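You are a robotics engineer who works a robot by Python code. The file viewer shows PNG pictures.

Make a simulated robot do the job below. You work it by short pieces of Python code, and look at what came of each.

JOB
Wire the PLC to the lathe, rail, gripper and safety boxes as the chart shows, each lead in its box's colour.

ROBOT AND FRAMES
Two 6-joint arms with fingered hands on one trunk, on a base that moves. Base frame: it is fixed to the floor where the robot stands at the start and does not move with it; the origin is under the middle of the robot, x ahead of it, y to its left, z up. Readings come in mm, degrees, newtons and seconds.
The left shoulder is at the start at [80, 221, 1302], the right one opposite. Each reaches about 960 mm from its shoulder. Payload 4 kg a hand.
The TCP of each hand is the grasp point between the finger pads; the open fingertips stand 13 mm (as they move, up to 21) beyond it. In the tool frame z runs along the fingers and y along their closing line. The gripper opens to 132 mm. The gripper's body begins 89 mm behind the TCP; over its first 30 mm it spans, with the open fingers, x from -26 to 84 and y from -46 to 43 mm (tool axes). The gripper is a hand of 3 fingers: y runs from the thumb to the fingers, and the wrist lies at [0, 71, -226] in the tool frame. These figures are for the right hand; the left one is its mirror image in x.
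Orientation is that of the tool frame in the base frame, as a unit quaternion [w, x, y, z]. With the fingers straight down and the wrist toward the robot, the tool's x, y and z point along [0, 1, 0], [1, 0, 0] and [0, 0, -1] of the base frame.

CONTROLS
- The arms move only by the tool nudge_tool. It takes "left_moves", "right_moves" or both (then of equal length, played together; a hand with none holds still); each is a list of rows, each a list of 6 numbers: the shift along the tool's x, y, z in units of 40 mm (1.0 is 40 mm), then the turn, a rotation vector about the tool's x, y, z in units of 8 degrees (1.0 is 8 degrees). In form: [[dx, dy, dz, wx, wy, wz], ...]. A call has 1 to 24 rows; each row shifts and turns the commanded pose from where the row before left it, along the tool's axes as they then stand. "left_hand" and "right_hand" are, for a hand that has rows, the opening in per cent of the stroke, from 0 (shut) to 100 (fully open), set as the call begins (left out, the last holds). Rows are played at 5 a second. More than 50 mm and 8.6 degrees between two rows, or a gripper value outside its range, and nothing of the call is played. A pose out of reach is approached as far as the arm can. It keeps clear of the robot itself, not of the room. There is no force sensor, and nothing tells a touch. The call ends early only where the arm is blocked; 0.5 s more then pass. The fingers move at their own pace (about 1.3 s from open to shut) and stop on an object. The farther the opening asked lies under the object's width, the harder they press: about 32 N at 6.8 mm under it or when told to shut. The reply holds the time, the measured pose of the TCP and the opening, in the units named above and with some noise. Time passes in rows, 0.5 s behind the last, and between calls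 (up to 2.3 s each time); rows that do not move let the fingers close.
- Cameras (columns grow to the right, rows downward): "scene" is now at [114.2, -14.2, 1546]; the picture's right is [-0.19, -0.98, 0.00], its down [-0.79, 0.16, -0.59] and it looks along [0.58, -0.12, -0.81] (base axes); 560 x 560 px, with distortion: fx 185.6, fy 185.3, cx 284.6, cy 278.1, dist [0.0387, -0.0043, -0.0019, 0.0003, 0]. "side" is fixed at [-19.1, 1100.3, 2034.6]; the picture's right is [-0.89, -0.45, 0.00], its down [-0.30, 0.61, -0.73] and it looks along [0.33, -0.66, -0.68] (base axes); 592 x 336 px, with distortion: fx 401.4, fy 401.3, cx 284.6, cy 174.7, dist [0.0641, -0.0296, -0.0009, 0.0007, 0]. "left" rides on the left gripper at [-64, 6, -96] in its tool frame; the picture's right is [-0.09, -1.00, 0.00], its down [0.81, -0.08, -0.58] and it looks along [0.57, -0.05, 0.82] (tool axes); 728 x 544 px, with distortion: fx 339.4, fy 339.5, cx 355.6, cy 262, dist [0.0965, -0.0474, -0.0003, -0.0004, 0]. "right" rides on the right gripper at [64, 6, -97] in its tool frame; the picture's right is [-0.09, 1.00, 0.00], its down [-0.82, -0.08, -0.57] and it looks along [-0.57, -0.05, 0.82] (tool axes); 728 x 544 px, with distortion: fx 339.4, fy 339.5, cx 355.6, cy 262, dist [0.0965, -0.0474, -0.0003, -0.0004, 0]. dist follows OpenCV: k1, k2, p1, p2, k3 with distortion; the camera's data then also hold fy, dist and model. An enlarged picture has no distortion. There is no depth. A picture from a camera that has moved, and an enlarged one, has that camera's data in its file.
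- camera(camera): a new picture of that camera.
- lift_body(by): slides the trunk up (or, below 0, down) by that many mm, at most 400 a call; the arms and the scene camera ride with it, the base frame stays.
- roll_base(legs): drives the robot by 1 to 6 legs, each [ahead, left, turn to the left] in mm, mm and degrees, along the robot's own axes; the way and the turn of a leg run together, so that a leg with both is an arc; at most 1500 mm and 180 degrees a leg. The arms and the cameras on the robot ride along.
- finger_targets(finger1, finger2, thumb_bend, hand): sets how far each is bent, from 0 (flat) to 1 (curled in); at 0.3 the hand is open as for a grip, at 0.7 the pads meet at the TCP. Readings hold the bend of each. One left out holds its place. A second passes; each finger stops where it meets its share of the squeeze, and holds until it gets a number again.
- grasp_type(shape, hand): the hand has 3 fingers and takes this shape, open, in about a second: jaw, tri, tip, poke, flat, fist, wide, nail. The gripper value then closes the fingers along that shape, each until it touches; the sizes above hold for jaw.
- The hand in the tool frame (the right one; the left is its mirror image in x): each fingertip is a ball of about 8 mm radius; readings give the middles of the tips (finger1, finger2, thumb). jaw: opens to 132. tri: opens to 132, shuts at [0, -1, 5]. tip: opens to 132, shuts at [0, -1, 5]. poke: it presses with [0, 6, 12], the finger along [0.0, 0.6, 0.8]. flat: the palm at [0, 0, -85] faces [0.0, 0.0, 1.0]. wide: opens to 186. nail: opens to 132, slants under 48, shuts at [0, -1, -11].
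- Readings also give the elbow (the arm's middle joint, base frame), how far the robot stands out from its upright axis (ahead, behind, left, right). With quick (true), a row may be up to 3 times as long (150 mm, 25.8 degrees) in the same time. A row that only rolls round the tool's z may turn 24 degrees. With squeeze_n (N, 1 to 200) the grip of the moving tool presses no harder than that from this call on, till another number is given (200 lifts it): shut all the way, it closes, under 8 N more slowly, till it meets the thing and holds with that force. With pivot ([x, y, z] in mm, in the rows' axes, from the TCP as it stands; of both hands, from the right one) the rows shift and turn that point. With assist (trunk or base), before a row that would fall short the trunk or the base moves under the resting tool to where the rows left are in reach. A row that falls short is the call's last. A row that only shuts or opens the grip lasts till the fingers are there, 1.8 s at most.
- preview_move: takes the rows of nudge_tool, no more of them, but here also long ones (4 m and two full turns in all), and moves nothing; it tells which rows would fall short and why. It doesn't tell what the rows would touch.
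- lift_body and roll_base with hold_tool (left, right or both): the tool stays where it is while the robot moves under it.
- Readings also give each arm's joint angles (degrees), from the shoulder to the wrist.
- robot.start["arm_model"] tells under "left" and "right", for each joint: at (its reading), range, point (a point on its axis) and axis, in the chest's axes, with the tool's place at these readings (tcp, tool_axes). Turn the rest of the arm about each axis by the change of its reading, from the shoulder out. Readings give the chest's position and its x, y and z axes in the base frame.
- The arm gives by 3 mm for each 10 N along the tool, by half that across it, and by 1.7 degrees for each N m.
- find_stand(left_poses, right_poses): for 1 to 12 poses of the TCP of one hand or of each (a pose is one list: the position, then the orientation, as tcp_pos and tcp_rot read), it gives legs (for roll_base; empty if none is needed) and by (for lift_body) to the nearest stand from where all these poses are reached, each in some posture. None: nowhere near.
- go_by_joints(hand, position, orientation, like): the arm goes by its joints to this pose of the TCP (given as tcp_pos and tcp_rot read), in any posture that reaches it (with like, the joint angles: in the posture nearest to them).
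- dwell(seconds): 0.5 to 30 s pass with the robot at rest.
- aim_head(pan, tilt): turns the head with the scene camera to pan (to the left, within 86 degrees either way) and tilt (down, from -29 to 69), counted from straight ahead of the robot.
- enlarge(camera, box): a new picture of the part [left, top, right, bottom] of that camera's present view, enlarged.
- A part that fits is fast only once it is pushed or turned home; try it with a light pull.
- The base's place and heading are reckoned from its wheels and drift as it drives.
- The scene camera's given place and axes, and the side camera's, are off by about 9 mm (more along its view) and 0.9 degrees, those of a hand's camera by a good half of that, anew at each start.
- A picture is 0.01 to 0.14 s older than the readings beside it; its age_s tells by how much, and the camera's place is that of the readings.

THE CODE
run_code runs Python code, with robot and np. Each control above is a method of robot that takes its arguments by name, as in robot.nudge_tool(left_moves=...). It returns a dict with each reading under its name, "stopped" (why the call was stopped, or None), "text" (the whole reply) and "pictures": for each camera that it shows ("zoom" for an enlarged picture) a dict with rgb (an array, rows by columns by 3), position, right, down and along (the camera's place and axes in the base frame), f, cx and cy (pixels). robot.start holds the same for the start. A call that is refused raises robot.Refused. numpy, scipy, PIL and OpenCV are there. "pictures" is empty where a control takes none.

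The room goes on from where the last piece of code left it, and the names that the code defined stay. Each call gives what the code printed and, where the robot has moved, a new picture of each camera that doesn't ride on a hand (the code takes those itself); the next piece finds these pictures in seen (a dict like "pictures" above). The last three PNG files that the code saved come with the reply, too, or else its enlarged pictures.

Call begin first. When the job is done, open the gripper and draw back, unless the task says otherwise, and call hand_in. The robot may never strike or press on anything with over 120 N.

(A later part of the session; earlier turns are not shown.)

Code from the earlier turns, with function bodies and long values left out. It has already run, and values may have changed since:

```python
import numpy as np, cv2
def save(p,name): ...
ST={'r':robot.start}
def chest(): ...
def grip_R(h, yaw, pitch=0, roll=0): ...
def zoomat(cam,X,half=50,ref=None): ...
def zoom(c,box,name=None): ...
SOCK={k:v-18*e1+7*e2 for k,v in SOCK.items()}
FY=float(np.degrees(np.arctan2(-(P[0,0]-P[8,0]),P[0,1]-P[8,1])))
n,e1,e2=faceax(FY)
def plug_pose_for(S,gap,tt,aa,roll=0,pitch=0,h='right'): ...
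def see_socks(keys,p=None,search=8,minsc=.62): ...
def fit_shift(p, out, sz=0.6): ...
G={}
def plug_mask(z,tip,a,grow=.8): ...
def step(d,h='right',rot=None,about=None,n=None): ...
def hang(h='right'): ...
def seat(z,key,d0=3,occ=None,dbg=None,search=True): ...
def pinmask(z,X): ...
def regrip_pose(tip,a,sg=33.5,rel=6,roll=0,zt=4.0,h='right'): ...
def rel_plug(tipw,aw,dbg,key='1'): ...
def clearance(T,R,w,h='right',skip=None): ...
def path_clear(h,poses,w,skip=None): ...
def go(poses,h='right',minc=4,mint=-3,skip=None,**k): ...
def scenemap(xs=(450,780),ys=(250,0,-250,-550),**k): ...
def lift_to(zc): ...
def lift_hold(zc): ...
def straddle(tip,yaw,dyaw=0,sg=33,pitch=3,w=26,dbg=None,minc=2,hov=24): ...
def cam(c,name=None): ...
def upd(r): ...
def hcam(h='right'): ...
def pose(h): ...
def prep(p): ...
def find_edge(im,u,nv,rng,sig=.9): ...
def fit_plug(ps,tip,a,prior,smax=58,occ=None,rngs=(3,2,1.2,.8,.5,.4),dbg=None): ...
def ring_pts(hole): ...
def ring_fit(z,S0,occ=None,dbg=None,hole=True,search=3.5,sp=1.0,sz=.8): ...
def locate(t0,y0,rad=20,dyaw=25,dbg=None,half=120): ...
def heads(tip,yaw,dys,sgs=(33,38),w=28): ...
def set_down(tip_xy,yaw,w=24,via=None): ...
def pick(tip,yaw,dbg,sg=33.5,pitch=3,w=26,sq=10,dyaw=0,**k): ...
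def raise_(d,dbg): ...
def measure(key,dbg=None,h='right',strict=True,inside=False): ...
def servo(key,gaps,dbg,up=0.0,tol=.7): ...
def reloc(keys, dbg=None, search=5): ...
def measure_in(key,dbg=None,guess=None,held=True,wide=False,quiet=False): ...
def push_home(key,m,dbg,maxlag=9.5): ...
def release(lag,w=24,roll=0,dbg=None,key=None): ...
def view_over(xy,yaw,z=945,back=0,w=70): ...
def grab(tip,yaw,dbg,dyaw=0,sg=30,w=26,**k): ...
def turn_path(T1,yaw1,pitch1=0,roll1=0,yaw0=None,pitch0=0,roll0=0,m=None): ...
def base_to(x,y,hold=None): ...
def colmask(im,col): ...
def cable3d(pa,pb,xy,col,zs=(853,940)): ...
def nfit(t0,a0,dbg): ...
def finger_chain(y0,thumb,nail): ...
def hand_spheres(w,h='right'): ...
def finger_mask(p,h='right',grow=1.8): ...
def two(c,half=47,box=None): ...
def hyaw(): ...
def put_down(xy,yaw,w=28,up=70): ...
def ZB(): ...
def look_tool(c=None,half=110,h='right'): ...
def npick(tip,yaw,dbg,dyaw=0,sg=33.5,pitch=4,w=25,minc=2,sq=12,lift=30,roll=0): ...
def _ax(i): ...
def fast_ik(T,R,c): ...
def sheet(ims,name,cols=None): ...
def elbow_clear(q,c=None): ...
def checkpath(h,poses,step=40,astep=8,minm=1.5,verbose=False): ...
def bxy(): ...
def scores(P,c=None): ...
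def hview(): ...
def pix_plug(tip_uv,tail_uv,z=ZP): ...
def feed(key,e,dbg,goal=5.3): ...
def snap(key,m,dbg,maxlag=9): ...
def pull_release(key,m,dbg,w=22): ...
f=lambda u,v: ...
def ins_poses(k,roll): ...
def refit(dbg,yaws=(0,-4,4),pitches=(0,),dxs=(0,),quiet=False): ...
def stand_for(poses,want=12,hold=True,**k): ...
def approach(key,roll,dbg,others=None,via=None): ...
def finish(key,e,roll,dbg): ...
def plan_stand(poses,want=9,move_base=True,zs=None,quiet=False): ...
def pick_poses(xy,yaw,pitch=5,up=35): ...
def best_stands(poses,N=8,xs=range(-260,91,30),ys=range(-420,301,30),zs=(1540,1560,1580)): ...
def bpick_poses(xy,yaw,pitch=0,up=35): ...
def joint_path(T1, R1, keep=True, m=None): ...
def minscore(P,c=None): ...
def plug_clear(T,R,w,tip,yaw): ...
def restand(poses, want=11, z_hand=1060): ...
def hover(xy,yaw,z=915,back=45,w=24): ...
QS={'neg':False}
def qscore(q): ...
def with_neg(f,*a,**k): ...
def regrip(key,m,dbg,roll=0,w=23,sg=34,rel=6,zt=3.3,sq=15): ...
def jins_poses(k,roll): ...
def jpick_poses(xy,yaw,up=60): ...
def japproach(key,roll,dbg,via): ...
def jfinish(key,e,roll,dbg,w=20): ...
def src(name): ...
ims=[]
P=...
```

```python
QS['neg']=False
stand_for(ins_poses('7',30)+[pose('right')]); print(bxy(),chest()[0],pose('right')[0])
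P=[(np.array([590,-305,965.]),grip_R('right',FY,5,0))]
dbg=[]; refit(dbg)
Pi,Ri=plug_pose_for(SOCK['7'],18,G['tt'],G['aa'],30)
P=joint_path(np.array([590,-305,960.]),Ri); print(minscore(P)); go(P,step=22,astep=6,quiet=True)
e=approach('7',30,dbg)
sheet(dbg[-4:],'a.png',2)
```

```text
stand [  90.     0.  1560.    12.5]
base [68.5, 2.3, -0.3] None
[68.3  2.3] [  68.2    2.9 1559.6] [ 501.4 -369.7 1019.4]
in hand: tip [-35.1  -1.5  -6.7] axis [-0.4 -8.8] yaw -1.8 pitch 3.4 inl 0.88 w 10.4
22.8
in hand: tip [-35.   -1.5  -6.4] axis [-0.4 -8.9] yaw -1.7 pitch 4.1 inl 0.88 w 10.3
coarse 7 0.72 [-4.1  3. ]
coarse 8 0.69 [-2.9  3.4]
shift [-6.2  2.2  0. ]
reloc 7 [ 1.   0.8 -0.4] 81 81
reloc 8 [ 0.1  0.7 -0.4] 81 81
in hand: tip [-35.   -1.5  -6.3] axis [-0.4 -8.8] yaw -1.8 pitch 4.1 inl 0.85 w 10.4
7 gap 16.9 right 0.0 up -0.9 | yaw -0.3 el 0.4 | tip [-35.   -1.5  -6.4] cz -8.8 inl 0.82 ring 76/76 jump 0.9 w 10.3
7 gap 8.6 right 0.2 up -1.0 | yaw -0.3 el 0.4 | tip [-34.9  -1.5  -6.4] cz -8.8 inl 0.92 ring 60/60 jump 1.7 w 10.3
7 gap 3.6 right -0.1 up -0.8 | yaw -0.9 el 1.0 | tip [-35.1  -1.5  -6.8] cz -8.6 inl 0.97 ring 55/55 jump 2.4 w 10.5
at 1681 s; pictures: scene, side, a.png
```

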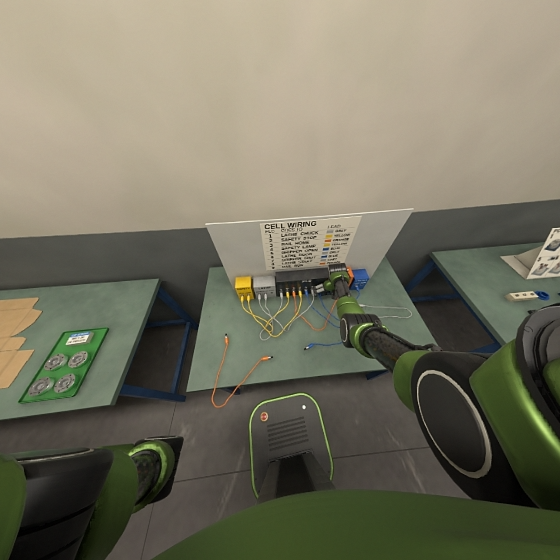

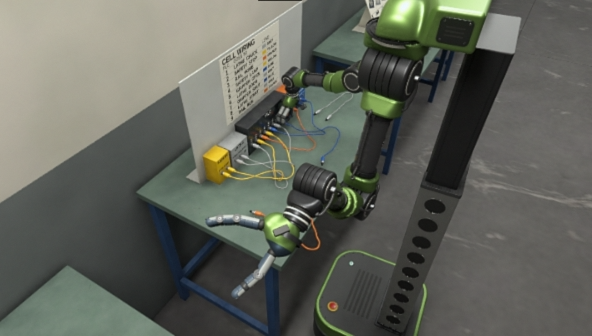

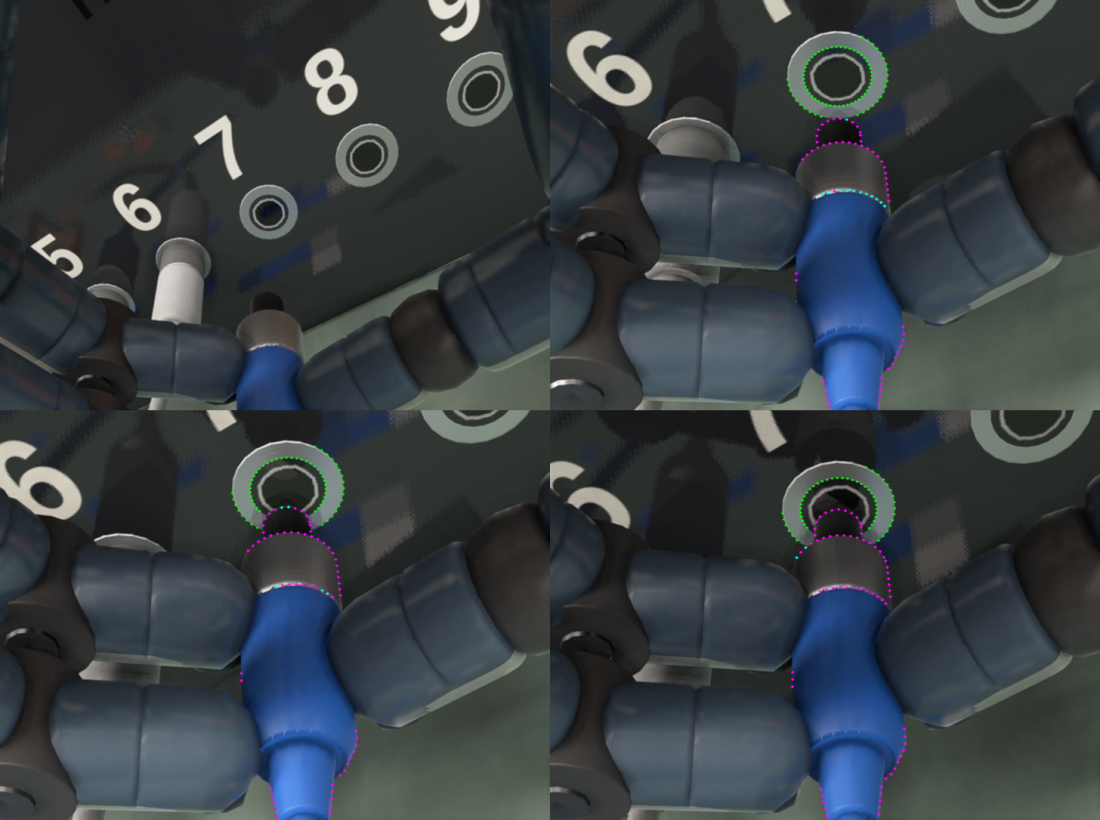

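```python
dbg=[]
try:
    m=finish('7',e,30,dbg); print(m)
finally:
    sheet(dbg[-4:],'a.png',2)
```

```text
7 depth 2.0 yaw 0.1 el -1.0 | tip [-34.6  -1.6  -5.8] cy -0.4 cz -9.0 inl 0.91 ring 34 | tcp-face 32.1 w 10.5 roll 29.9 pitch 4.4 yaw 1.6
   cmd 6.1 lag -0.4 slip 0.5 rot 2.2
7 depth 4.3 yaw -0.1 el -1.0 | tip [-34.5  -1.7  -6.1] cy -0.4 cz -9.2 inl 0.91 ring 30 | tcp-face 29.7 w 10.5 roll 30.0 pitch 4.3 yaw 1.6
   cmd 9.1 lag 1.0 slip 0.7 rot 2.0
7 depth 5.9 yaw -0.6 el 0.1 | tip [-34.4  -1.7  -6.8] cy -0.4 cz -9.2 inl 0.91 ring 23 | tcp-face 27.9 w 10.8 roll 30.0 pitch 4.4 yaw 1.7
   cmd 11.1 lag 0.7 slip 0.7 rot 1.0
right w 21.6 bend [0.69, 0.69, 0.48] tips [[12.1, 18.4, -10.4], [-11.8, 19.0, -11.1], [-0.3, -18.9, -11.6]]
7 depth 4.8 yaw -0.6 el -0.9 | tip [-32.6  -2.   -6. ] cy -0.5 cz -8.7 inl 0.94 ring 37 | tcp-face 27.3 w 21.9 roll 30.0 pitch 4.4 yaw 1.6
7 depth 4.7 yaw -1.1 el -0.5 | tip [-35.3  -1.5  -5.8] cy -1.0 cz -9.6 inl 0.94 ring 19 | tcp-face 29.8 w 21.9 roll 30.0 pitch 6.2 yaw -0.5
7 depth 5.5 yaw -1.6 el 0.4 | tip [-35.   -0.7  -7.7] cy -0.6 cz -11.0 inl 0.93 ring 25 | tcp-face 28.4 w 21.9 roll 30.2 pitch 6.5 yaw -1.0
right w 11.5 bend [0.73, 0.73, 0.53] tips [[11.9, 12.8, -11.0], [-12.0, 13.1, -10.5], [0.1, -13.1, -14.5]]
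7 depth 7.1 yaw -3.0 el 0.4 | tip [-37.   -0.7  -8. ] cy 0.1 cz -11.0 inl 0.91 ring 21 | tcp-face 28.7 w 11.4 roll 30.1 pitch 6.5 yaw -1.0
7 depth 7.0 yaw -0.3 el 0.8 | tip [-37.6  -0.5  -7.6] cy 0.1 cz -10.4 inl 0.88 ring 17 | tcp-face 29.8 w 11.0 roll 30.1 pitch 5.1 yaw 1.1
7 depth 7.4 yaw -0.5 el 1.7 | tip [-37.7  -0.4  -7.9] cy 0.0 cz -10.1 inl 0.94 ring 19 | tcp-face 29.4 w 11.0 roll 30.1 pitch 5.1 yaw 1.1
   cmd 2.5 lag 2.2 slip -0.0
7 depth 7.6 yaw 0.2 el 0.6 | tip [-36.5  -0.2  -8.7] cy 0.1 cz -11.6 inl 0.91 ring 16 | tcp-face 28.0 w 11.1 roll 30.2 pitch 5.0 yaw 1.0
   cmd 5.0 lag 2.9 slip 1.1
7 depth 8.3 yaw 0.5 el -0.8 | tip [-35.2  -0.4  -9.3] cy 0.2 cz -12.8 inl 0.98 ring 11 | tcp-face 25.9 w 11.1 roll 30.1 pitch 4.9 yaw 1.0
   cmd 7.5 lag 3.5 slip 2.5
7 depth 11.9 yaw -0.2 el 0.5 | tip [-36.2  -0.5  -8.9] cy 0.1 cz -11.8 inl 0.90 ring 10 | tcp-face 23.4 w 11.1 roll 30.2 pitch 5.0 yaw 1.0
   cmd 10.0 lag 3.4 slip 1.4
7 depth 11.9 yaw 0.1 el 0.1 | tip [-36.   -0.4  -8.9] cy 0.1 cz -12.0 inl 0.84 ring 10 | tcp-face 23.2 w 11.1 roll 30.1 pitch 4.9 yaw 1.0
   cmd 11.5 lag 4.7 slip 1.7
{'dep': np.float64(11.876204908369447), 'tip': array([ 736.5, -301.4,  901.8]), 'a': array([ 1. , -0.1,  0. ]), 'S': array([ 724.7, -300.4,  901.8]), 'inl': 0.8378378378378378, 'c': array([  0. ,   0.1, -12. ]), 'tf': np.float64(23.178235534698455), 'g': 10, 'lag': np.float64(4.715532895786468), 'home': True}
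at 1694 s; pictures: scene, side, a.png
```

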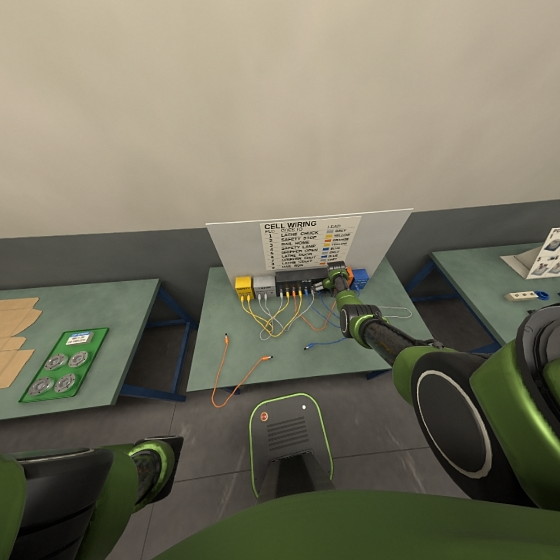

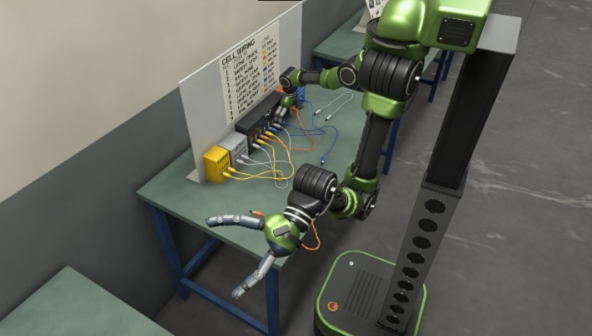

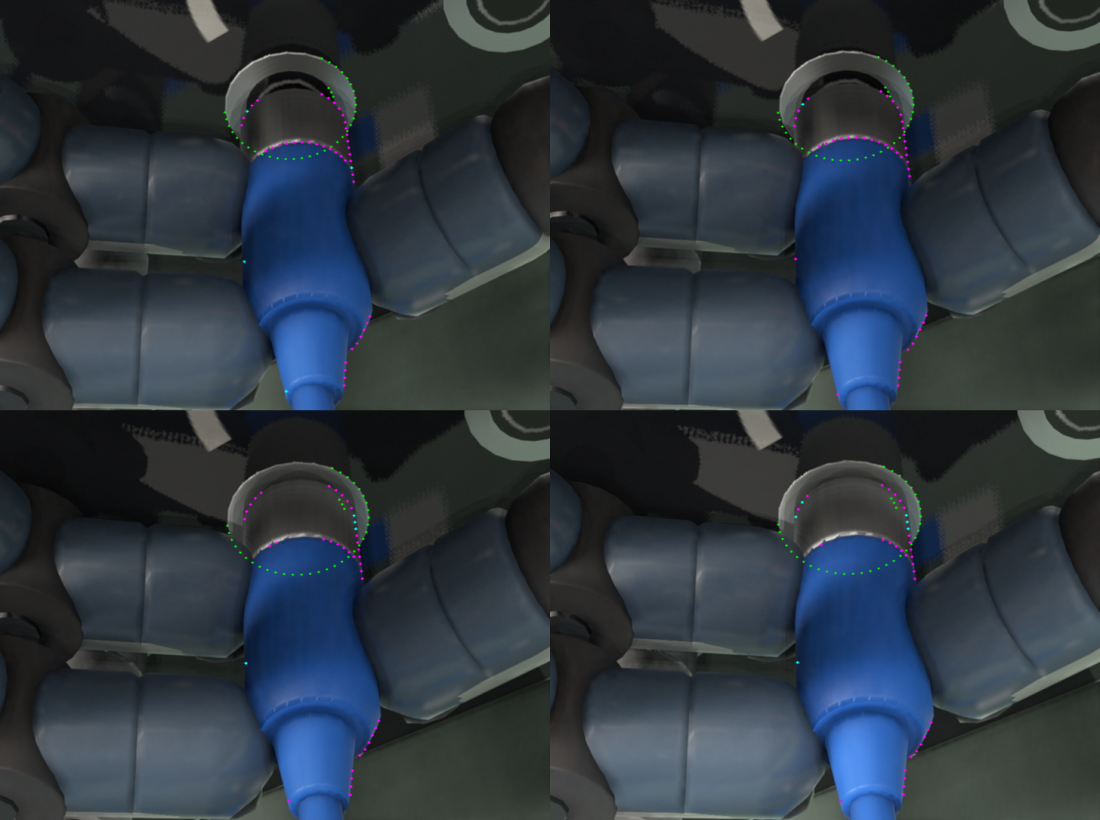

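```python
dbg=[]; m['lag']=min(m['lag'],5); pull_release('7',m,dbg)
T,R=pose('right'); go((T-n*50+[0,-10,40],R),step=14,quiet=True)
P=joint_path(np.array([600,-100,1030.]),grip_R('right',20,14)); print(minscore(P)); go(P,step=30,astep=7,quiet=True)
pics=scenemap()
```

```text
7 depth 12.1 yaw -3.5 el 4.7 | tip [-37.5  -1.6 -11.4] cy -0.4 cz -10.9 inl 0.48 ring 12 | tcp-face 24.3 w 10.6 roll 30.0 pitch 5.1 yaw 1.1
   pull: hand back 0.7 of 6.7
7 depth 11.1 yaw 2.0 el -2.4 | tip [-35.2  -0.4  -7.7] cy -0.1 cz -12.7 inl 0.97 ring 10 | tcp-face 23.3 w 9.9 roll 30.1 pitch 4.9 yaw 1.0
right w 22.3 bend [0.69, 0.69, 0.48] tips [[11.9, 18.9, -11.0], [-11.9, 19.8, -11.9], [-0.1, -18.7, -11.6]]
21.0
at 1704 s; pictures: scene, side, map.png
```

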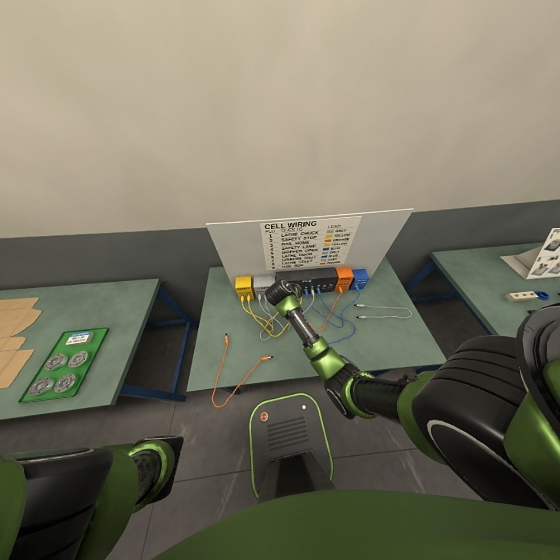

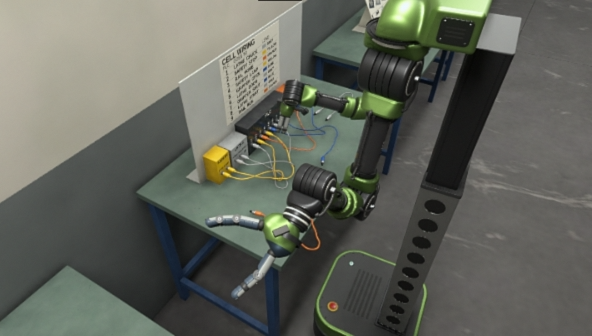

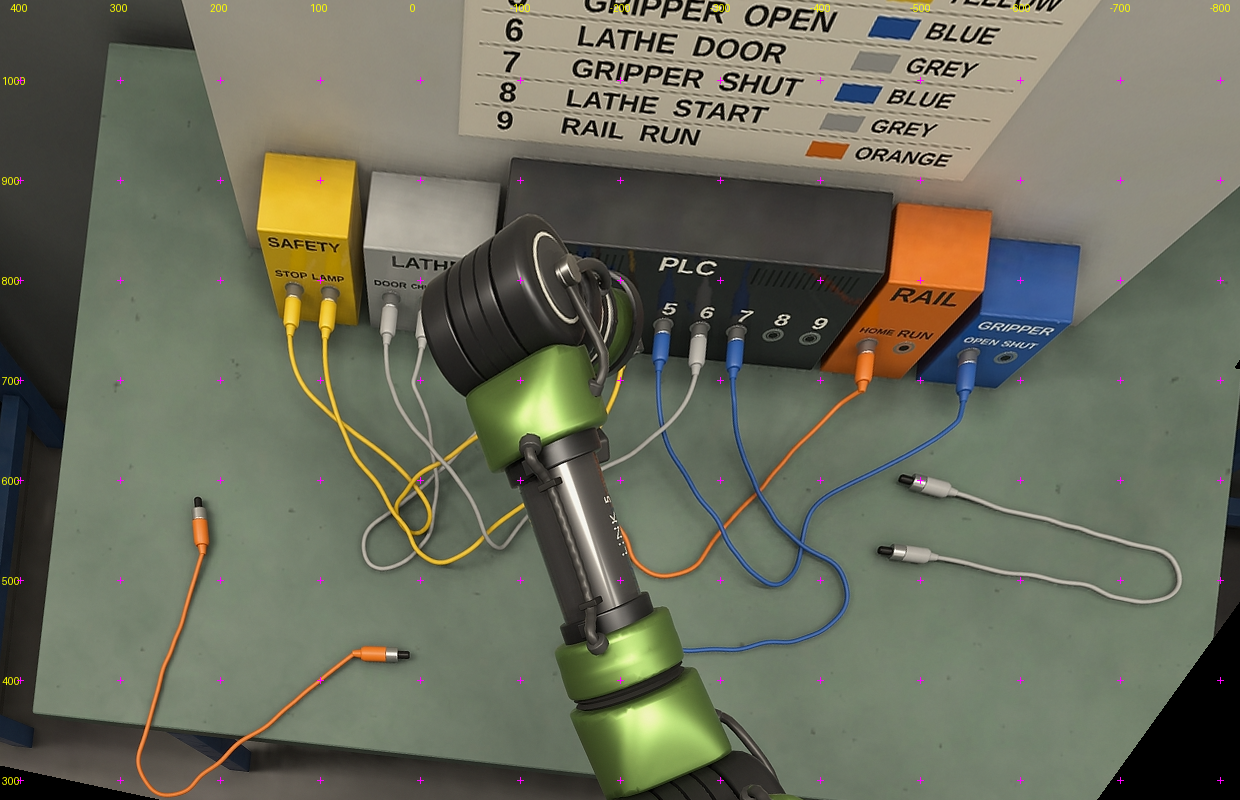

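```python
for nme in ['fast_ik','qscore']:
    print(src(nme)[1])
Nn=np.array([528,-457.]); Ff=np.array([602,-478.])
poses=pick_poses(Nn,84,up=70)+pick_poses(Ff,80,up=70)+pick_poses([365,-490],86,up=60)+pick_poses([445,-500],86,up=60)
st=with_neg(plan_stand,poses)
with_neg(scores,poses,[st[0]+1,st[1],st[2]])
```

```text
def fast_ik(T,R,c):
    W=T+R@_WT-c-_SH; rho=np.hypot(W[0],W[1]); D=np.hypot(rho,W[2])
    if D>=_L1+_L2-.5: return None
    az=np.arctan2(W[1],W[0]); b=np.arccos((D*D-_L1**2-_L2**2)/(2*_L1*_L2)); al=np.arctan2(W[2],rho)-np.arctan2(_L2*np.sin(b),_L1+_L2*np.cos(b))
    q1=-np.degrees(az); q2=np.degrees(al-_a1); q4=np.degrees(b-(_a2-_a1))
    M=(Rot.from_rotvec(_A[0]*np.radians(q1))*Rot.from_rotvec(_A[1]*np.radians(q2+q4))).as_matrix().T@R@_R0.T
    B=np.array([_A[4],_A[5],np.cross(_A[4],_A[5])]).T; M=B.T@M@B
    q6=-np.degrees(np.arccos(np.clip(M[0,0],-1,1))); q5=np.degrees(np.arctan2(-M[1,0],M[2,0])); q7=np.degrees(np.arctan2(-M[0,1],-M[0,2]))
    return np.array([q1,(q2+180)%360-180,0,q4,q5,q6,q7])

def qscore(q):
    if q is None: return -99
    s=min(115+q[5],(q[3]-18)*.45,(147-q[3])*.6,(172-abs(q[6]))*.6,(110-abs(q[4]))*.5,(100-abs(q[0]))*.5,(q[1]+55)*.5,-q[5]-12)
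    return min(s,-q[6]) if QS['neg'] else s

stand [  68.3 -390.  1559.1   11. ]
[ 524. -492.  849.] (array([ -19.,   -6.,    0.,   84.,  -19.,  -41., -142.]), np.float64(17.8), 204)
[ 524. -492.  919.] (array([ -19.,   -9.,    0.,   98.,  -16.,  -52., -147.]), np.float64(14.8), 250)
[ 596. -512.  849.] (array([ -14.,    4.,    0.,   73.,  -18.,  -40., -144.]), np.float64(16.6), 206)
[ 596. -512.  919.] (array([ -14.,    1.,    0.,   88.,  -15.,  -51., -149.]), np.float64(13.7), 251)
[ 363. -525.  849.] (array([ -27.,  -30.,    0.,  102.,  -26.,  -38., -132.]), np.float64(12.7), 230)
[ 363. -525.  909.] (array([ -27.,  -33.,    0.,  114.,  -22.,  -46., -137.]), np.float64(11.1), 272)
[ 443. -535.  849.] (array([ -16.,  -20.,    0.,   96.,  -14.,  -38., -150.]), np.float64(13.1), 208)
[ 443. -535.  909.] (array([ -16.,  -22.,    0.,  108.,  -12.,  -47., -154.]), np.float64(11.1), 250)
at 1704 s; pictures: none, as the robot has not moved
```

```python
with_neg(restand,poses); print(bxy(),chest()[0])
with_neg(hover,Nn,84); save(hview(),'a.png')
```

```text
stand [  68.3 -390.  1559.1   11. ]
base [62.9, -393.1, -0.1] None
[  62.9 -393. ] [  66.4 -389.8 1559.1]
min score 11.9
at 1714 s; pictures: scene, side, a.png
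```

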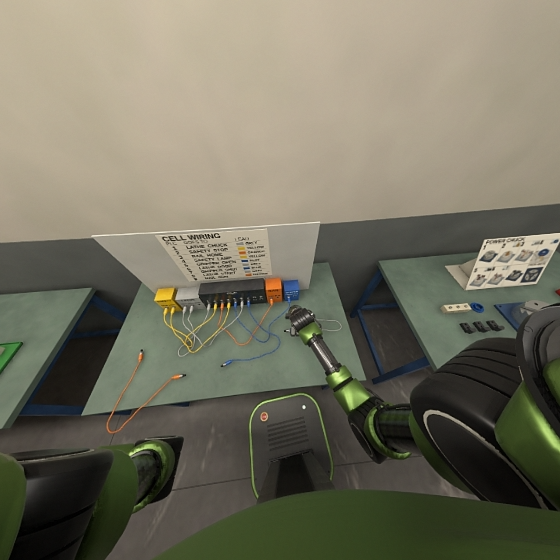

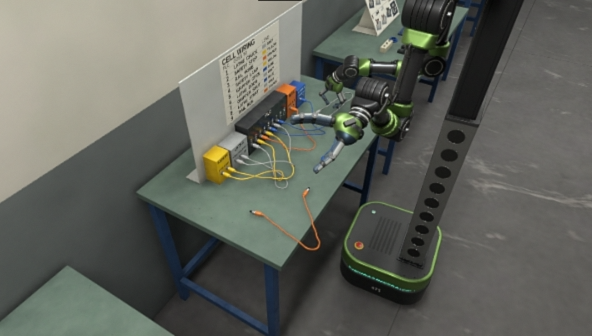

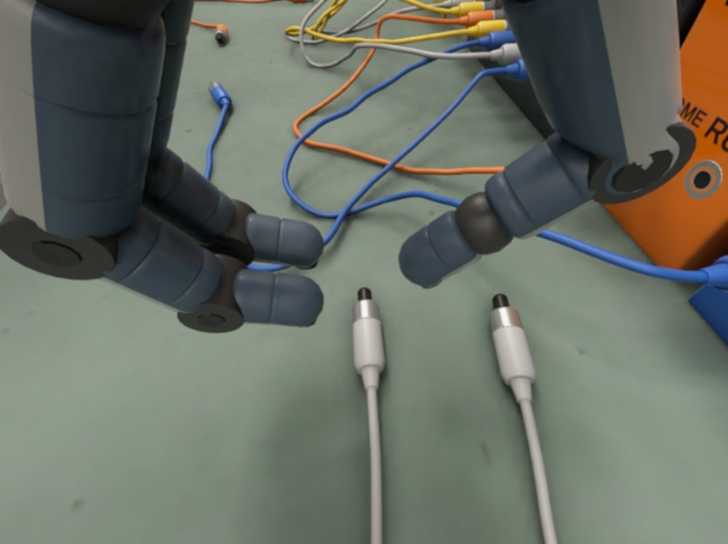

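```python
dbg=[]; QS['neg']=True
t,y=pix_plug((364,292),(372,385)); t,y=locate(t,y,rad=6,dyaw=8)
t2,y2=pix_plug((499,297),(524,398))
npick(t,y,dbg,sg=34,pitch=4.5,sq=13,w=23)
put_down(np.array([365,-500.]),90,w=24,up=60)
print(pose('right')[0]); save(hview(),'a.png')
```

```text
pix [ 531.3 -461.2  859.5] 83 len 54
plug [ 531.5 -458.1  858.3] yaw 82.9 sc 1.70 inl 0.78 gap 180.2
pix [ 602.  -479.5  859.5] 75 len 55
in hand: tip [-33.8   0.4  -6.9] axis [-0.  -9.3] yaw 0.7 pitch 4.0 inl 0.94 w 10.7
right w 24.2 bend [0.68, 0.69, 0.48] tips [[12.2, 20.7, -9.7], [-12.1, 19.8, -11.1], [0.5, -20.3, -11.6]]
[ 365.  -500.9  909.9]
at 1730 s; pictures: scene, side, a.png
```

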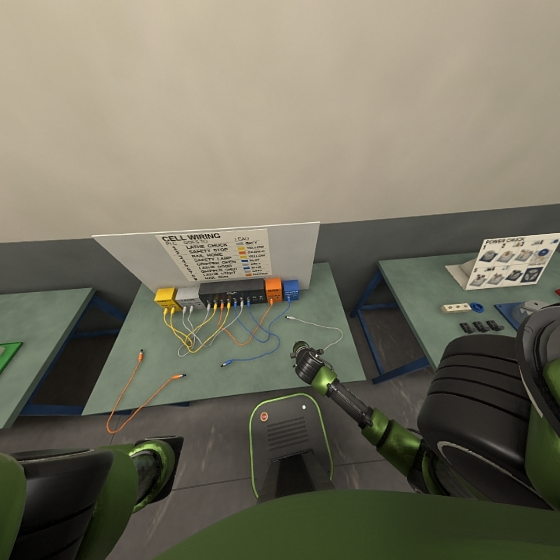

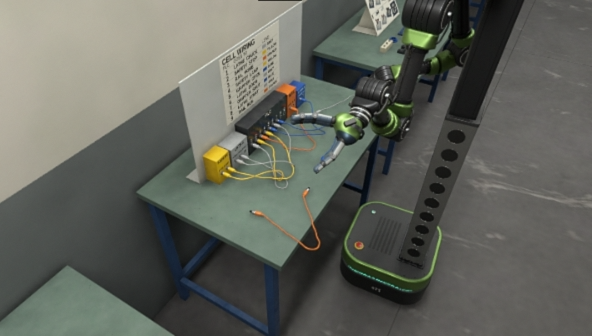

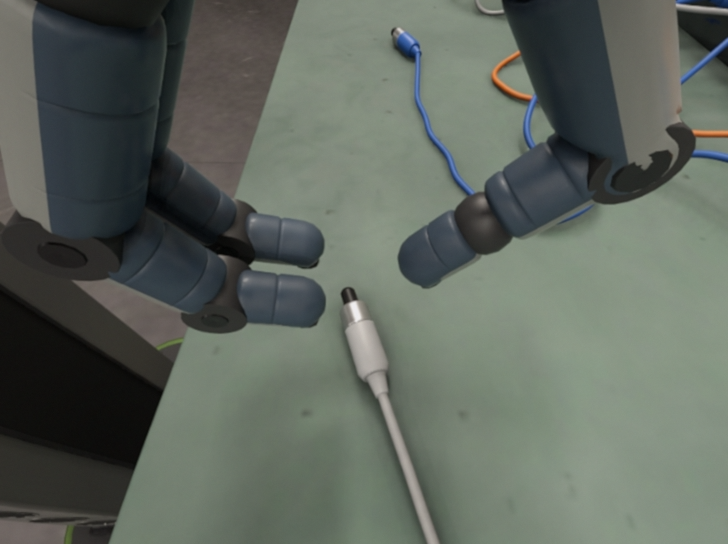

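```python
dbg=[]
hover(t2[:2],y2); t,y=locate(t2,y2,rad=8,dyaw=10)
npick(t,y,dbg,sg=34,pitch=4.5,sq=13,w=23)
put_down(np.array([462,-535.]),92,w=24,up=60)
print(pose('right')[0]); save(hview(),'a.png')
```

```text
min score 14.7
plug [ 606.7 -479.1  858.6] yaw 68.0 sc 1.76 inl 0.85 gap 103.7
in hand: tip [-32.4   0.4  -7.2] axis [ 0.4 -9.6] yaw -0.1 pitch 4.1 inl 0.98 w 11.2
right w 23.6 bend [0.68, 0.68, 0.48] tips [[12.4, 19.4, -11.2], [-12.1, 20.0, -11.1], [0.1, -20.7, -12.2]]
[ 461.1 -534.9  908.5]
at 1749 s; pictures: scene, side, a.png
```

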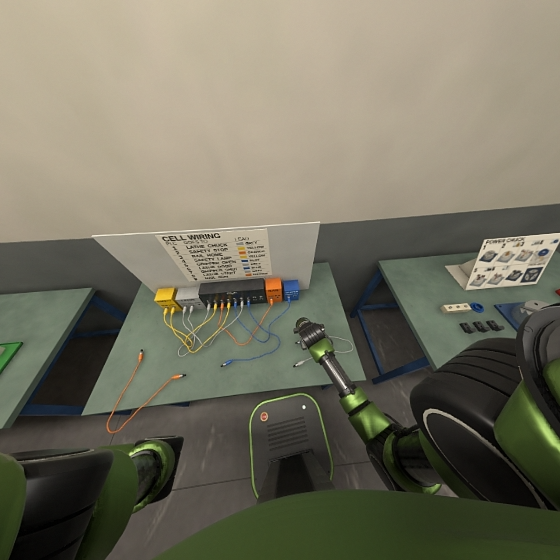

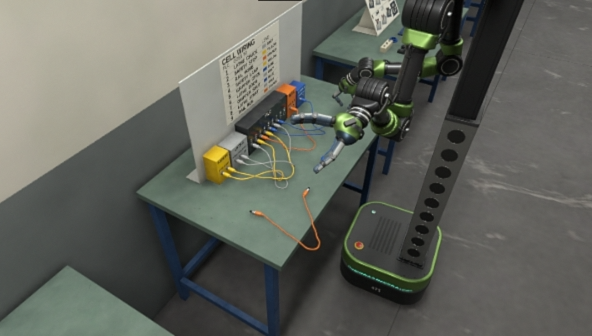

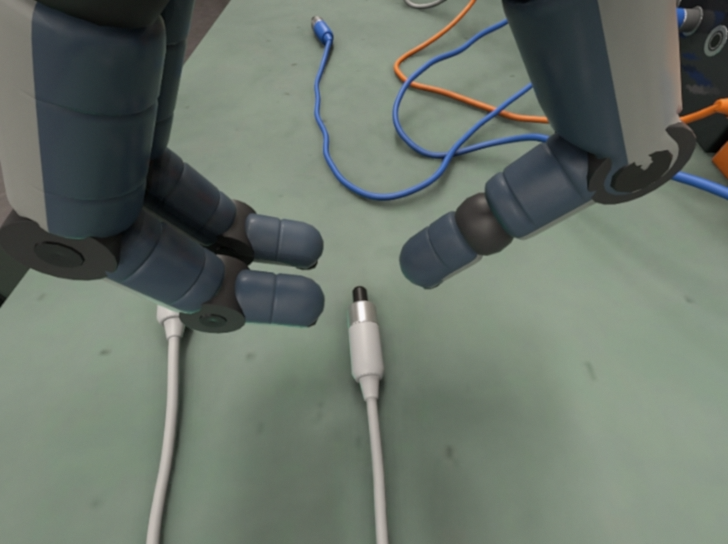

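```python
tb,yb=pix_plug((313,19),(329,41))
poses=pick_poses(tb[:2],115,up=70)+ins_poses('SHUT',30)
st=with_neg(plan_stand,poses); with_neg(scores,poses,[st[0]+1,st[1],st[2]])
st2=with_neg(plan_stand,pick_poses(tb[:2],115,up=70))
```

```text
pix [ 423.5 -148.3  859.5] 108 len 58
stand [  62.9 -393.  1559.7   15.1]
[ 438. -180.  849.] (array([ -58.,   16.,    0.,   57.,  -28.,  -39., -129.]), np.float64(17.4), 213)
[ 438. -180.  919.] (array([ -58.,   12.,    0.,   74.,  -22.,  -52., -137.]), np.float64(21.0), 256)
[ 652. -546.  894.] (array([ -2.,  20.,   0.,  60., -11., -78., -79.]), np.float64(19.1), 250)
[ 682. -548.  894.] (array([ -2.,  26.,   0.,  51., -11., -75., -79.]), np.float64(14.7), 256)
[ 593. -541.  914.] (array([ -3.,   8.,   0.,  79., -10., -86., -80.]), np.float64(27.6), 254)
[ 668. -567.  928.] (array([  0.,  21.,   0.,  64., -10., -83., -83.]), np.float64(20.9), 274)
stand [  62.9 -393.  1559.7   17.9]
at 1749 s; pictures: none, as the robot has not moved
```

```python
hover(tb[:2]+[0,5],112); save(hview(),'a.png')
t,y=locate(tb+[0,5,0],112,rad=14,dyaw=15)
```

```text
min score 12.5
plug [ 424.  -143.2  859.2] yaw 108.0 sc 1.65 inl 0.93 gap 311.4
at 1753 s; pictures: scene, side, a.png
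```

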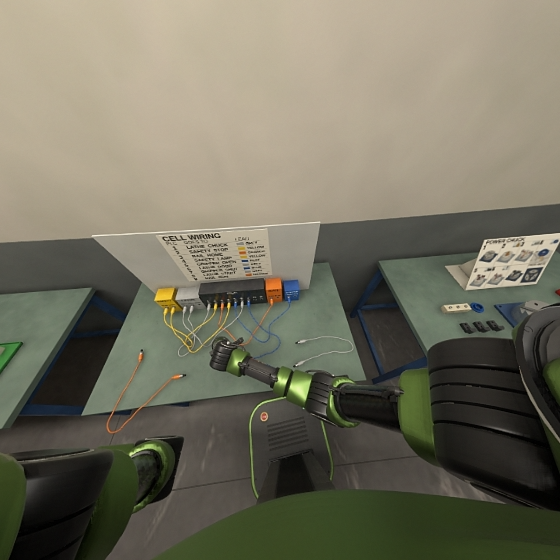

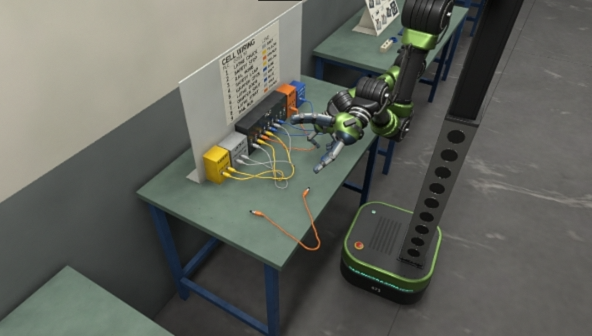

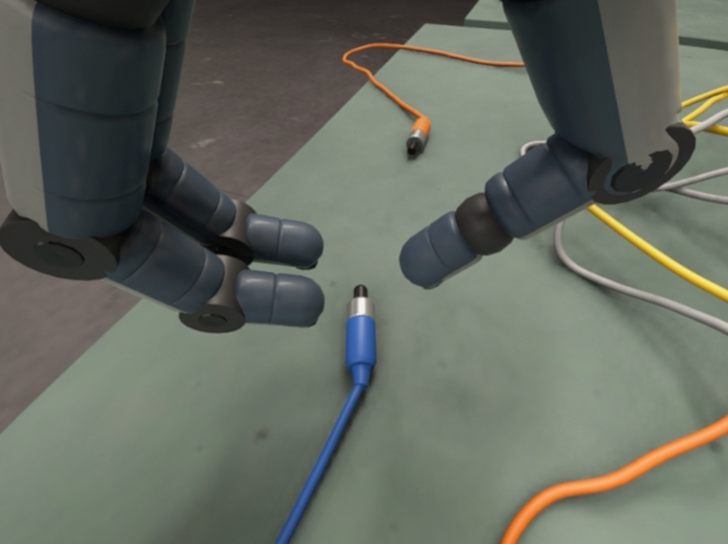

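```python
dbg=[]
npick(t,y,dbg,sg=34,pitch=4.5,sq=13,w=23)
T,R=pose('right')
P=[(T+[10,-20,70],R)]; go(P,step=20,quiet=True)
P=joint_path(np.array([490,-320,1090.]),grip_R('right',45,18)); print(minscore(P)); go(P,step=22,astep=7,quiet=True)
P=joint_path(np.array([540,-480,1050.]),grip_R('right',FY,14,15)); print(minscore(P)); go(P,step=22,astep=7,quiet=True)
refit(dbg)
sheet([dbg[-1],zoomat('scene',[560,-420,900],55)],'a.png')
```

```text
in hand: tip [-34.2  -0.4  -6.6] axis [-0.7 -9.2] yaw 0.4 pitch 4.3 inl 1.00 w 10.5
15.9
3.3
in hand: tip [-33.9  -0.7  -6.9] axis [-0.7 -9.4] yaw 0.1 pitch 4.1 inl 0.94 w 10.1
at 1768 s; pictures: scene, side, a.png
```

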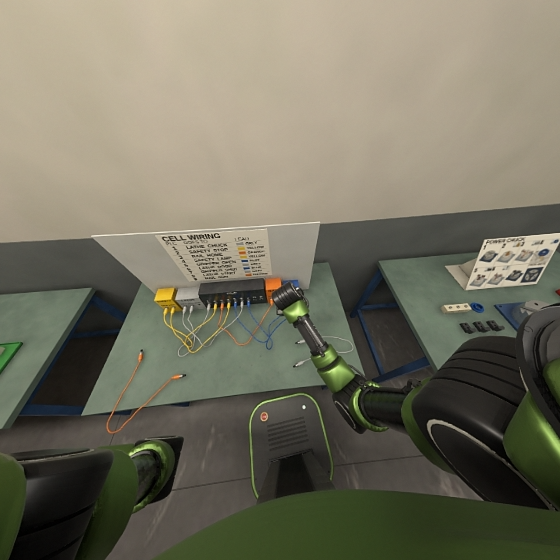

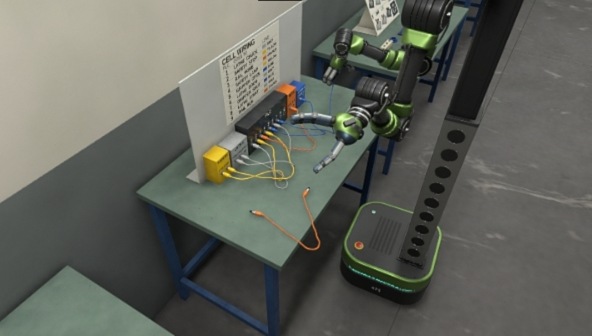

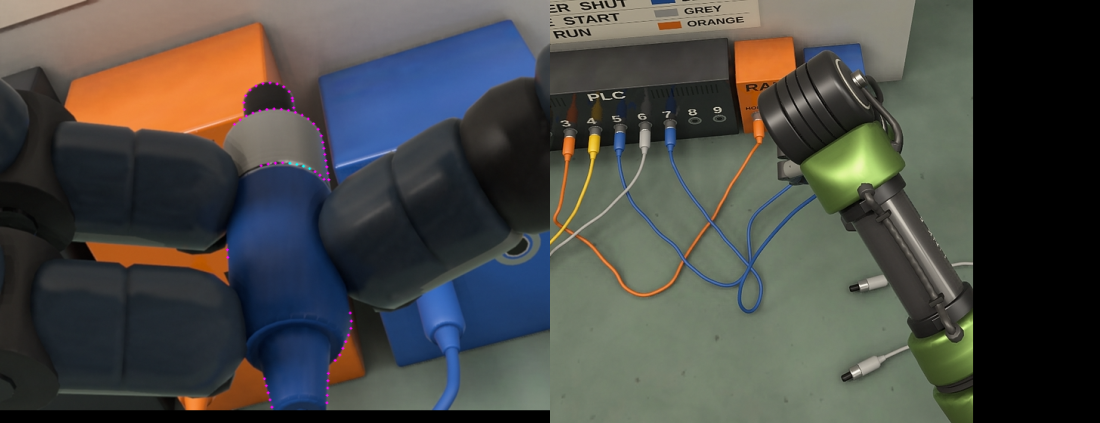

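```python
dbg=[]
Pi,Ri=plug_pose_for(SOCK['SHUT'],18,G['tt'],G['aa'],30)
P=joint_path(np.array([585,-545,965.]),Ri); print(minscore(P)); go(P,step=22,astep=6,quiet=True)
try: e=approach('SHUT',30,dbg)
finally: sheet(dbg[-4:],'a.png',2)
```

```text
8.3
in hand: tip [-34.1  -0.8  -6.8] axis [-0.7 -9. ] yaw -0.1 pitch 3.6 inl 0.88 w 10.1
coarse SHUT 0.62 [-2.1  2.1]
reloc SHUT [-4.5  1.3  0.1] 120 129
in hand: tip [-34.1  -0.7  -6.9] axis [-0.6 -9.2] yaw -0.2 pitch 3.8 inl 0.89 w 10.4
SHUT gap 17.9 right 0.4 up 0.1 | yaw -0.1 el -0.1 | tip [-34.2  -0.7  -6.8] cz -9.1 inl 0.84 ring 120/129 jump 1.4 w 10.4
SHUT gap 9.3 right -0.6 up -0.5 | yaw -0.2 el 0.1 | tip [-34.1  -0.7  -6.9] cz -9.1 inl 0.88 ring 95/102 jump 1.0 w 10.4
SHUT gap 2.3 right 0.5 up -1.1 | yaw -0.5 el 0.6 | tip [-34.2  -0.7  -7.1] cz -8.9 inl 0.95 ring 72/80 jump 0.6 w 10.4
at 1777 s; pictures: scene, side, a.png
```

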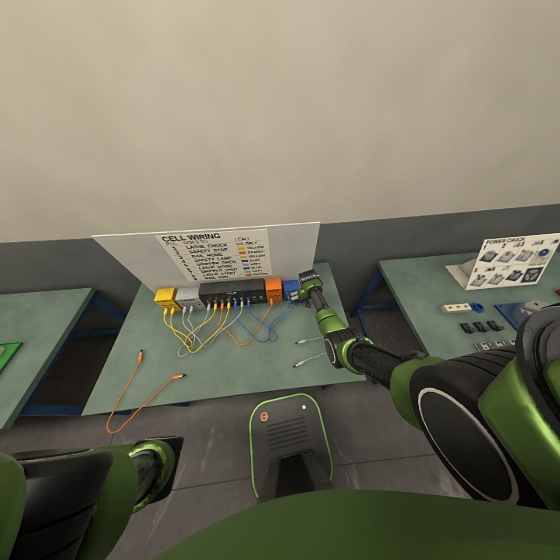

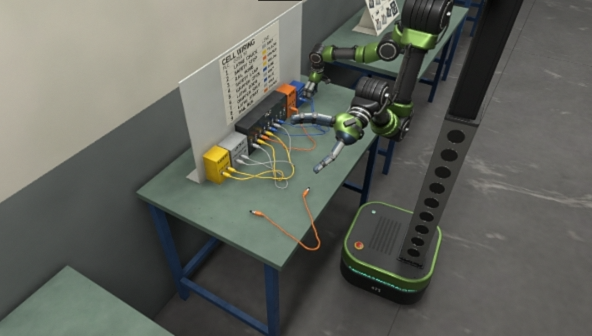

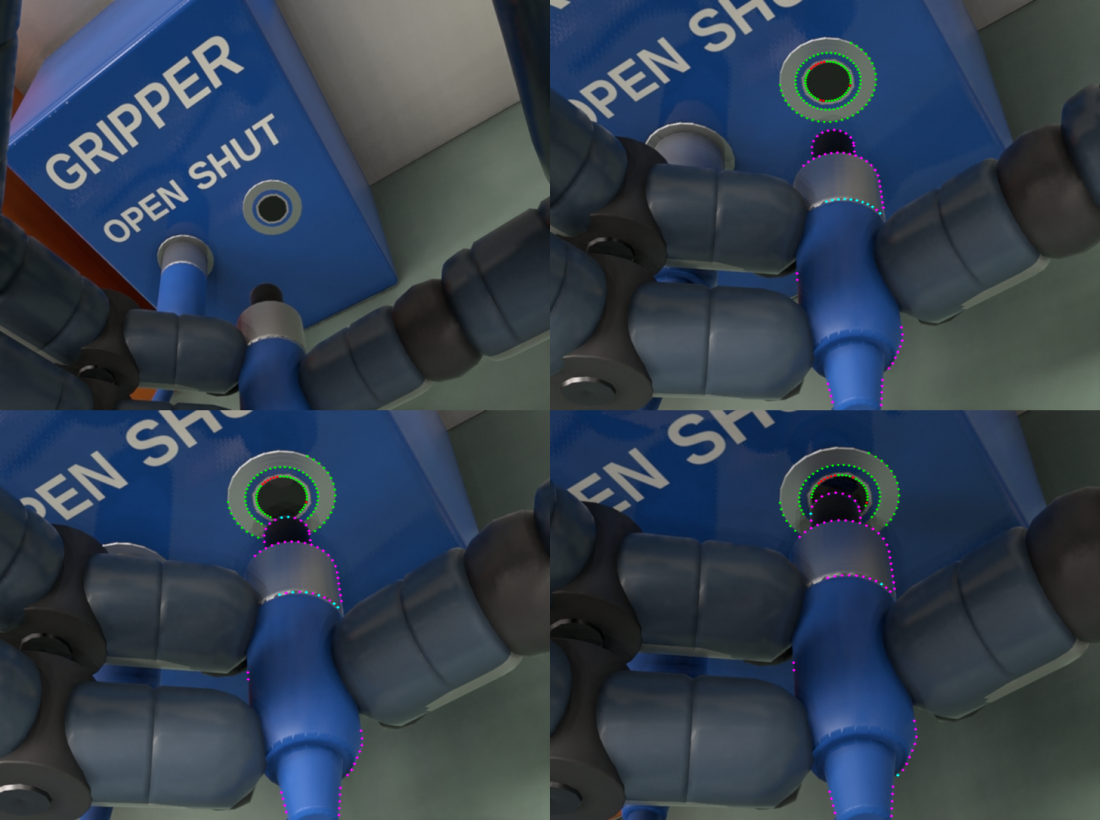

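```python
dbg=[]
try:
    m=finish('SHUT',e,30,dbg); print(m)
finally:
    sheet(dbg[-4:],'a.png',2)
```

```text
SHUT depth 1.8 yaw -0.2 el -0.6 | tip [-34.1  -1.   -6.5] cy -0.6 cz -9.0 inl 0.91 ring 41 | tcp-face 31.7 w 10.5 roll 29.8 pitch 3.9 yaw 0.1
   cmd 4.8 lag -0.1 slip 0.1 rot 1.2
SHUT depth 2.3 yaw -0.1 el -2.1 | tip [-33.4  -1.3  -6.1] cy -0.7 cz -9.4 inl 0.88 ring 32 | tcp-face 30.7 w 10.5 roll 29.7 pitch 3.8 yaw 0.0
   cmd 7.8 lag 3.1 slip 0.8 rot 2.7
SHUT depth 4.3 yaw 0.2 el -2.0 | tip [-33.2  -1.1  -6.2] cy -0.7 cz -9.5 inl 0.95 ring 26 | tcp-face 28.5 w 10.5 roll 29.7 pitch 3.8 yaw -0.1
   cmd 9.8 lag 2.7 slip 0.9 rot 2.6
SHUT depth 4.9 yaw 0.5 el -1.9 | tip [-32.9  -0.9  -6.5] cy -0.6 cz -9.7 inl 0.93 ring 23 | tcp-face 27.5 w 10.5 roll 29.8 pitch 3.7 yaw 0.1
   cmd 11.8 lag 3.9 slip 1.3 rot 2.5
right w 21.9 bend [0.69, 0.69, 0.48] tips [[13.0, 18.0, -11.1], [-12.7, 19.3, -11.1], [0.0, -19.8, -11.9]]
SHUT depth 5.5 yaw -0.4 el -0.0 | tip [-31.1  -1.1  -6.4] cy -0.9 cz -8.4 inl 0.92 ring 28 | tcp-face 25.1 w 21.7 roll 29.8 pitch 3.9 yaw 0.1
SHUT depth 3.4 yaw 3.4 el -4.9 | tip [-33.9   0.5  -9.6] cy 0.1 cz -16.9 inl 0.73 ring -7 | tcp-face 29.4 w 21.7 roll 30.0 pitch 6.2 yaw -0.3
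SHUT depth 5.9 yaw -0.4 el 0.2 | tip [-35.3  -2.1  -3.4] cy -1.4 cz -6.2 inl 0.92 ring 40 | tcp-face 29.0 w 21.7 roll 30.1 pitch 4.9 yaw 0.9
SHUT depth 6.3 yaw -0.9 el 1.2 | tip [-36.   -0.8  -6.9] cy -0.7 cz -10.1 inl 0.91 ring 22 | tcp-face 28.7 w 21.7 roll 29.9 pitch 6.6 yaw -0.0
right w 10.5 bend [0.73, 0.73, 0.54] tips [[11.6, 11.5, -12.8], [-12.4, 11.7, -10.7], [-0.3, -12.6, -13.8]]
SHUT depth 7.0 yaw -2.8 el 1.1 | tip [-37.1  -1.   -7.6] cy 0.2 cz -10.3 inl 1.00 ring 21 | tcp-face 28.9 w 10.4 roll 29.9 pitch 6.6 yaw 0.0
SHUT depth 7.2 yaw -1.7 el 1.6 | tip [-37.6  -1.   -7.7] cy 0.2 cz -9.5 inl 1.00 ring 18 | tcp-face 29.6 w 10.2 roll 29.8 pitch 5.1 yaw 1.1
SHUT depth 7.4 yaw -1.7 el 2.0 | tip [-37.7  -1.   -7.7] cy 0.1 cz -9.2 inl 1.00 ring 17 | tcp-face 29.5 w 10.1 roll 29.8 pitch 5.0 yaw 1.1
   cmd 2.5 lag 2.5 slip -0.1
SHUT depth 7.8 yaw -1.8 el 2.9 | tip [-37.7  -0.8  -7.8] cy 0.0 cz -8.9 inl 0.95 ring 14 | tcp-face 29.0 w 10.1 roll 29.9 pitch 5.0 yaw 1.1
   cmd 5.0 lag 3.9 slip -0.1
SHUT depth 8.6 yaw -2.3 el 3.3 | tip [-37.3  -0.8  -8.7] cy 0.0 cz -9.3 inl 0.95 ring 13 | tcp-face 27.8 w 9.7 roll 29.8 pitch 5.0 yaw 1.0
   cmd 7.5 lag 5.6 slip 0.3
SHUT depth 12.1 yaw -1.6 el 2.2 | tip [-36.9  -0.9  -8. ] cy -0.0 cz -9.6 inl 0.97 ring 11 | tcp-face 23.9 w 9.5 roll 29.8 pitch 5.1 yaw 1.1
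   cmd 10.0 lag 3.5 slip 0.7
SHUT depth 12.3 yaw -1.5 el 1.4 | tip [-36.6  -1.1  -7.6] cy -0.0 cz -9.7 inl 0.94 ring 11 | tcp-face 23.5 w 9.5 roll 29.8 pitch 5.1 yaw 1.0
   cmd 11.5 lag 4.8 slip 1.0
{'dep': np.float64(12.250645820613649), 'tip': array([ 711.9, -554.6,  902.2]), 'a': array([ 1. , -0.1,  0. ]), 'S': array([ 699.7, -553.3,  901.9]), 'inl': 0.9444444444444444, 'c': array([ 0. , -0. , -9.7]), 'tf': np.float64(23.54590280619011), 'g': 11, 'lag': np.float64(4.8005931518385525), 'home': True}
at 1791 s; pictures: scene, side, a.png
```

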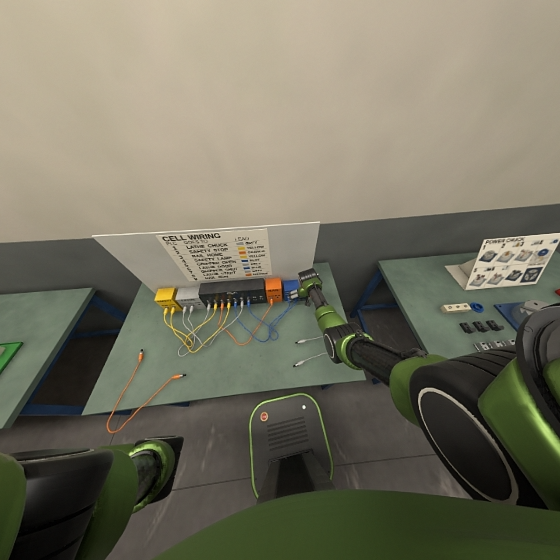

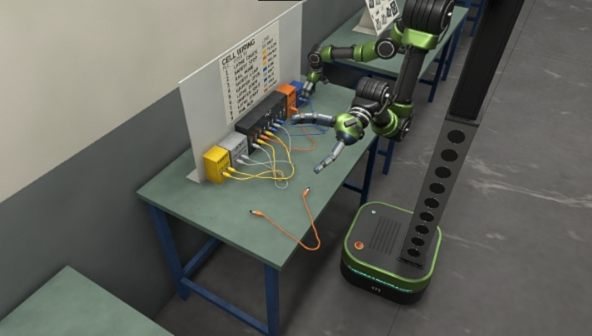

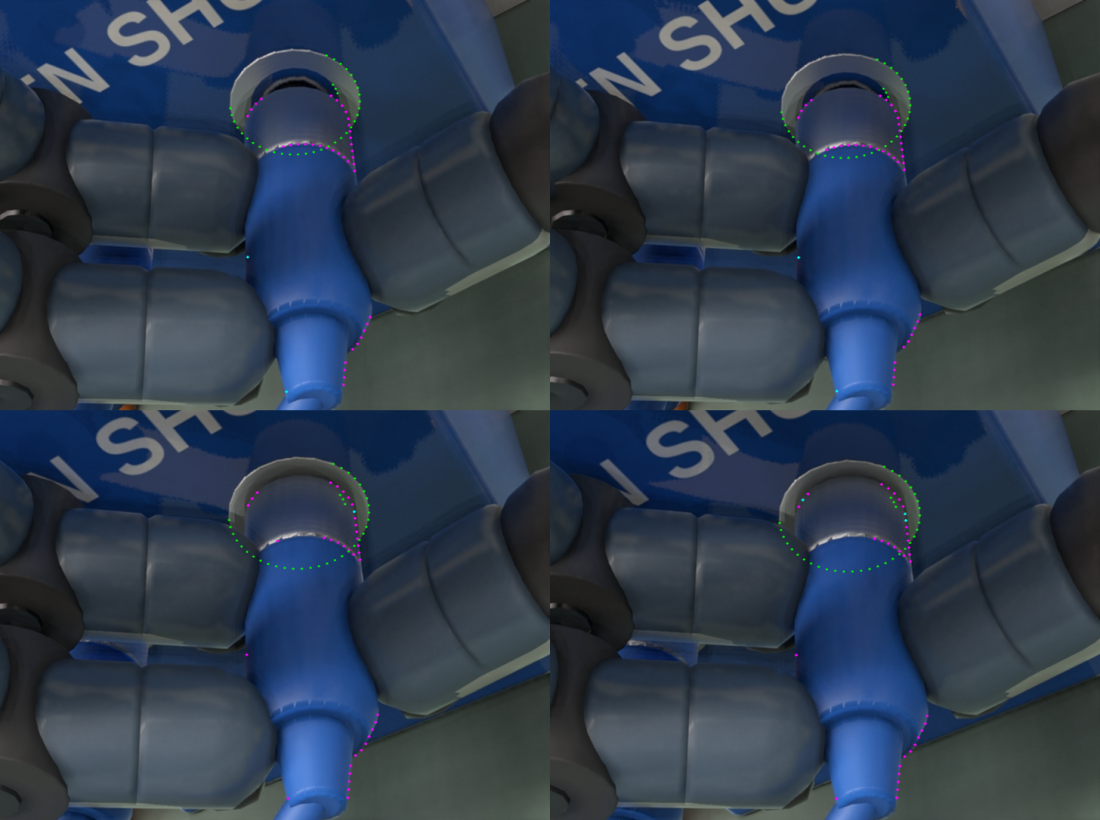

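```python
dbg=[]; m['lag']=min(m['lag'],5); pull_release('SHUT',m,dbg)
T,R=pose('right'); go((T-n*50+[0,-10,40],R),step=14,quiet=True)
P=joint_path(np.array([640,-740,1010.]),grip_R('right',10,14)); print(minscore(P)); go(P,step=30,astep=7,quiet=True)
pics=scenemap()
```

```text
SHUT depth 12.4 yaw -1.5 el 0.7 | tip [-37.1  -1.5  -6.8] cy -0.2 cz -9.3 inl 0.92 ring 11 | tcp-face 24.0 w 9.0 roll 29.8 pitch 5.1 yaw 1.1
   pull: hand back 1.4 of 6.8
SHUT depth 12.0 yaw -1.3 el 0.1 | tip [-37.   -1.6  -6.5] cy -0.2 cz -9.3 inl 0.92 ring 11 | tcp-face 24.2 w 9.0 roll 29.8 pitch 5.0 yaw 1.0
right w 22.6 bend [0.69, 0.69, 0.48] tips [[12.0, 19.0, -10.8], [-12.0, 19.4, -10.7], [-0.3, -19.5, -11.7]]
27.6
at 1801 s; pictures: scene, side, map.png
```

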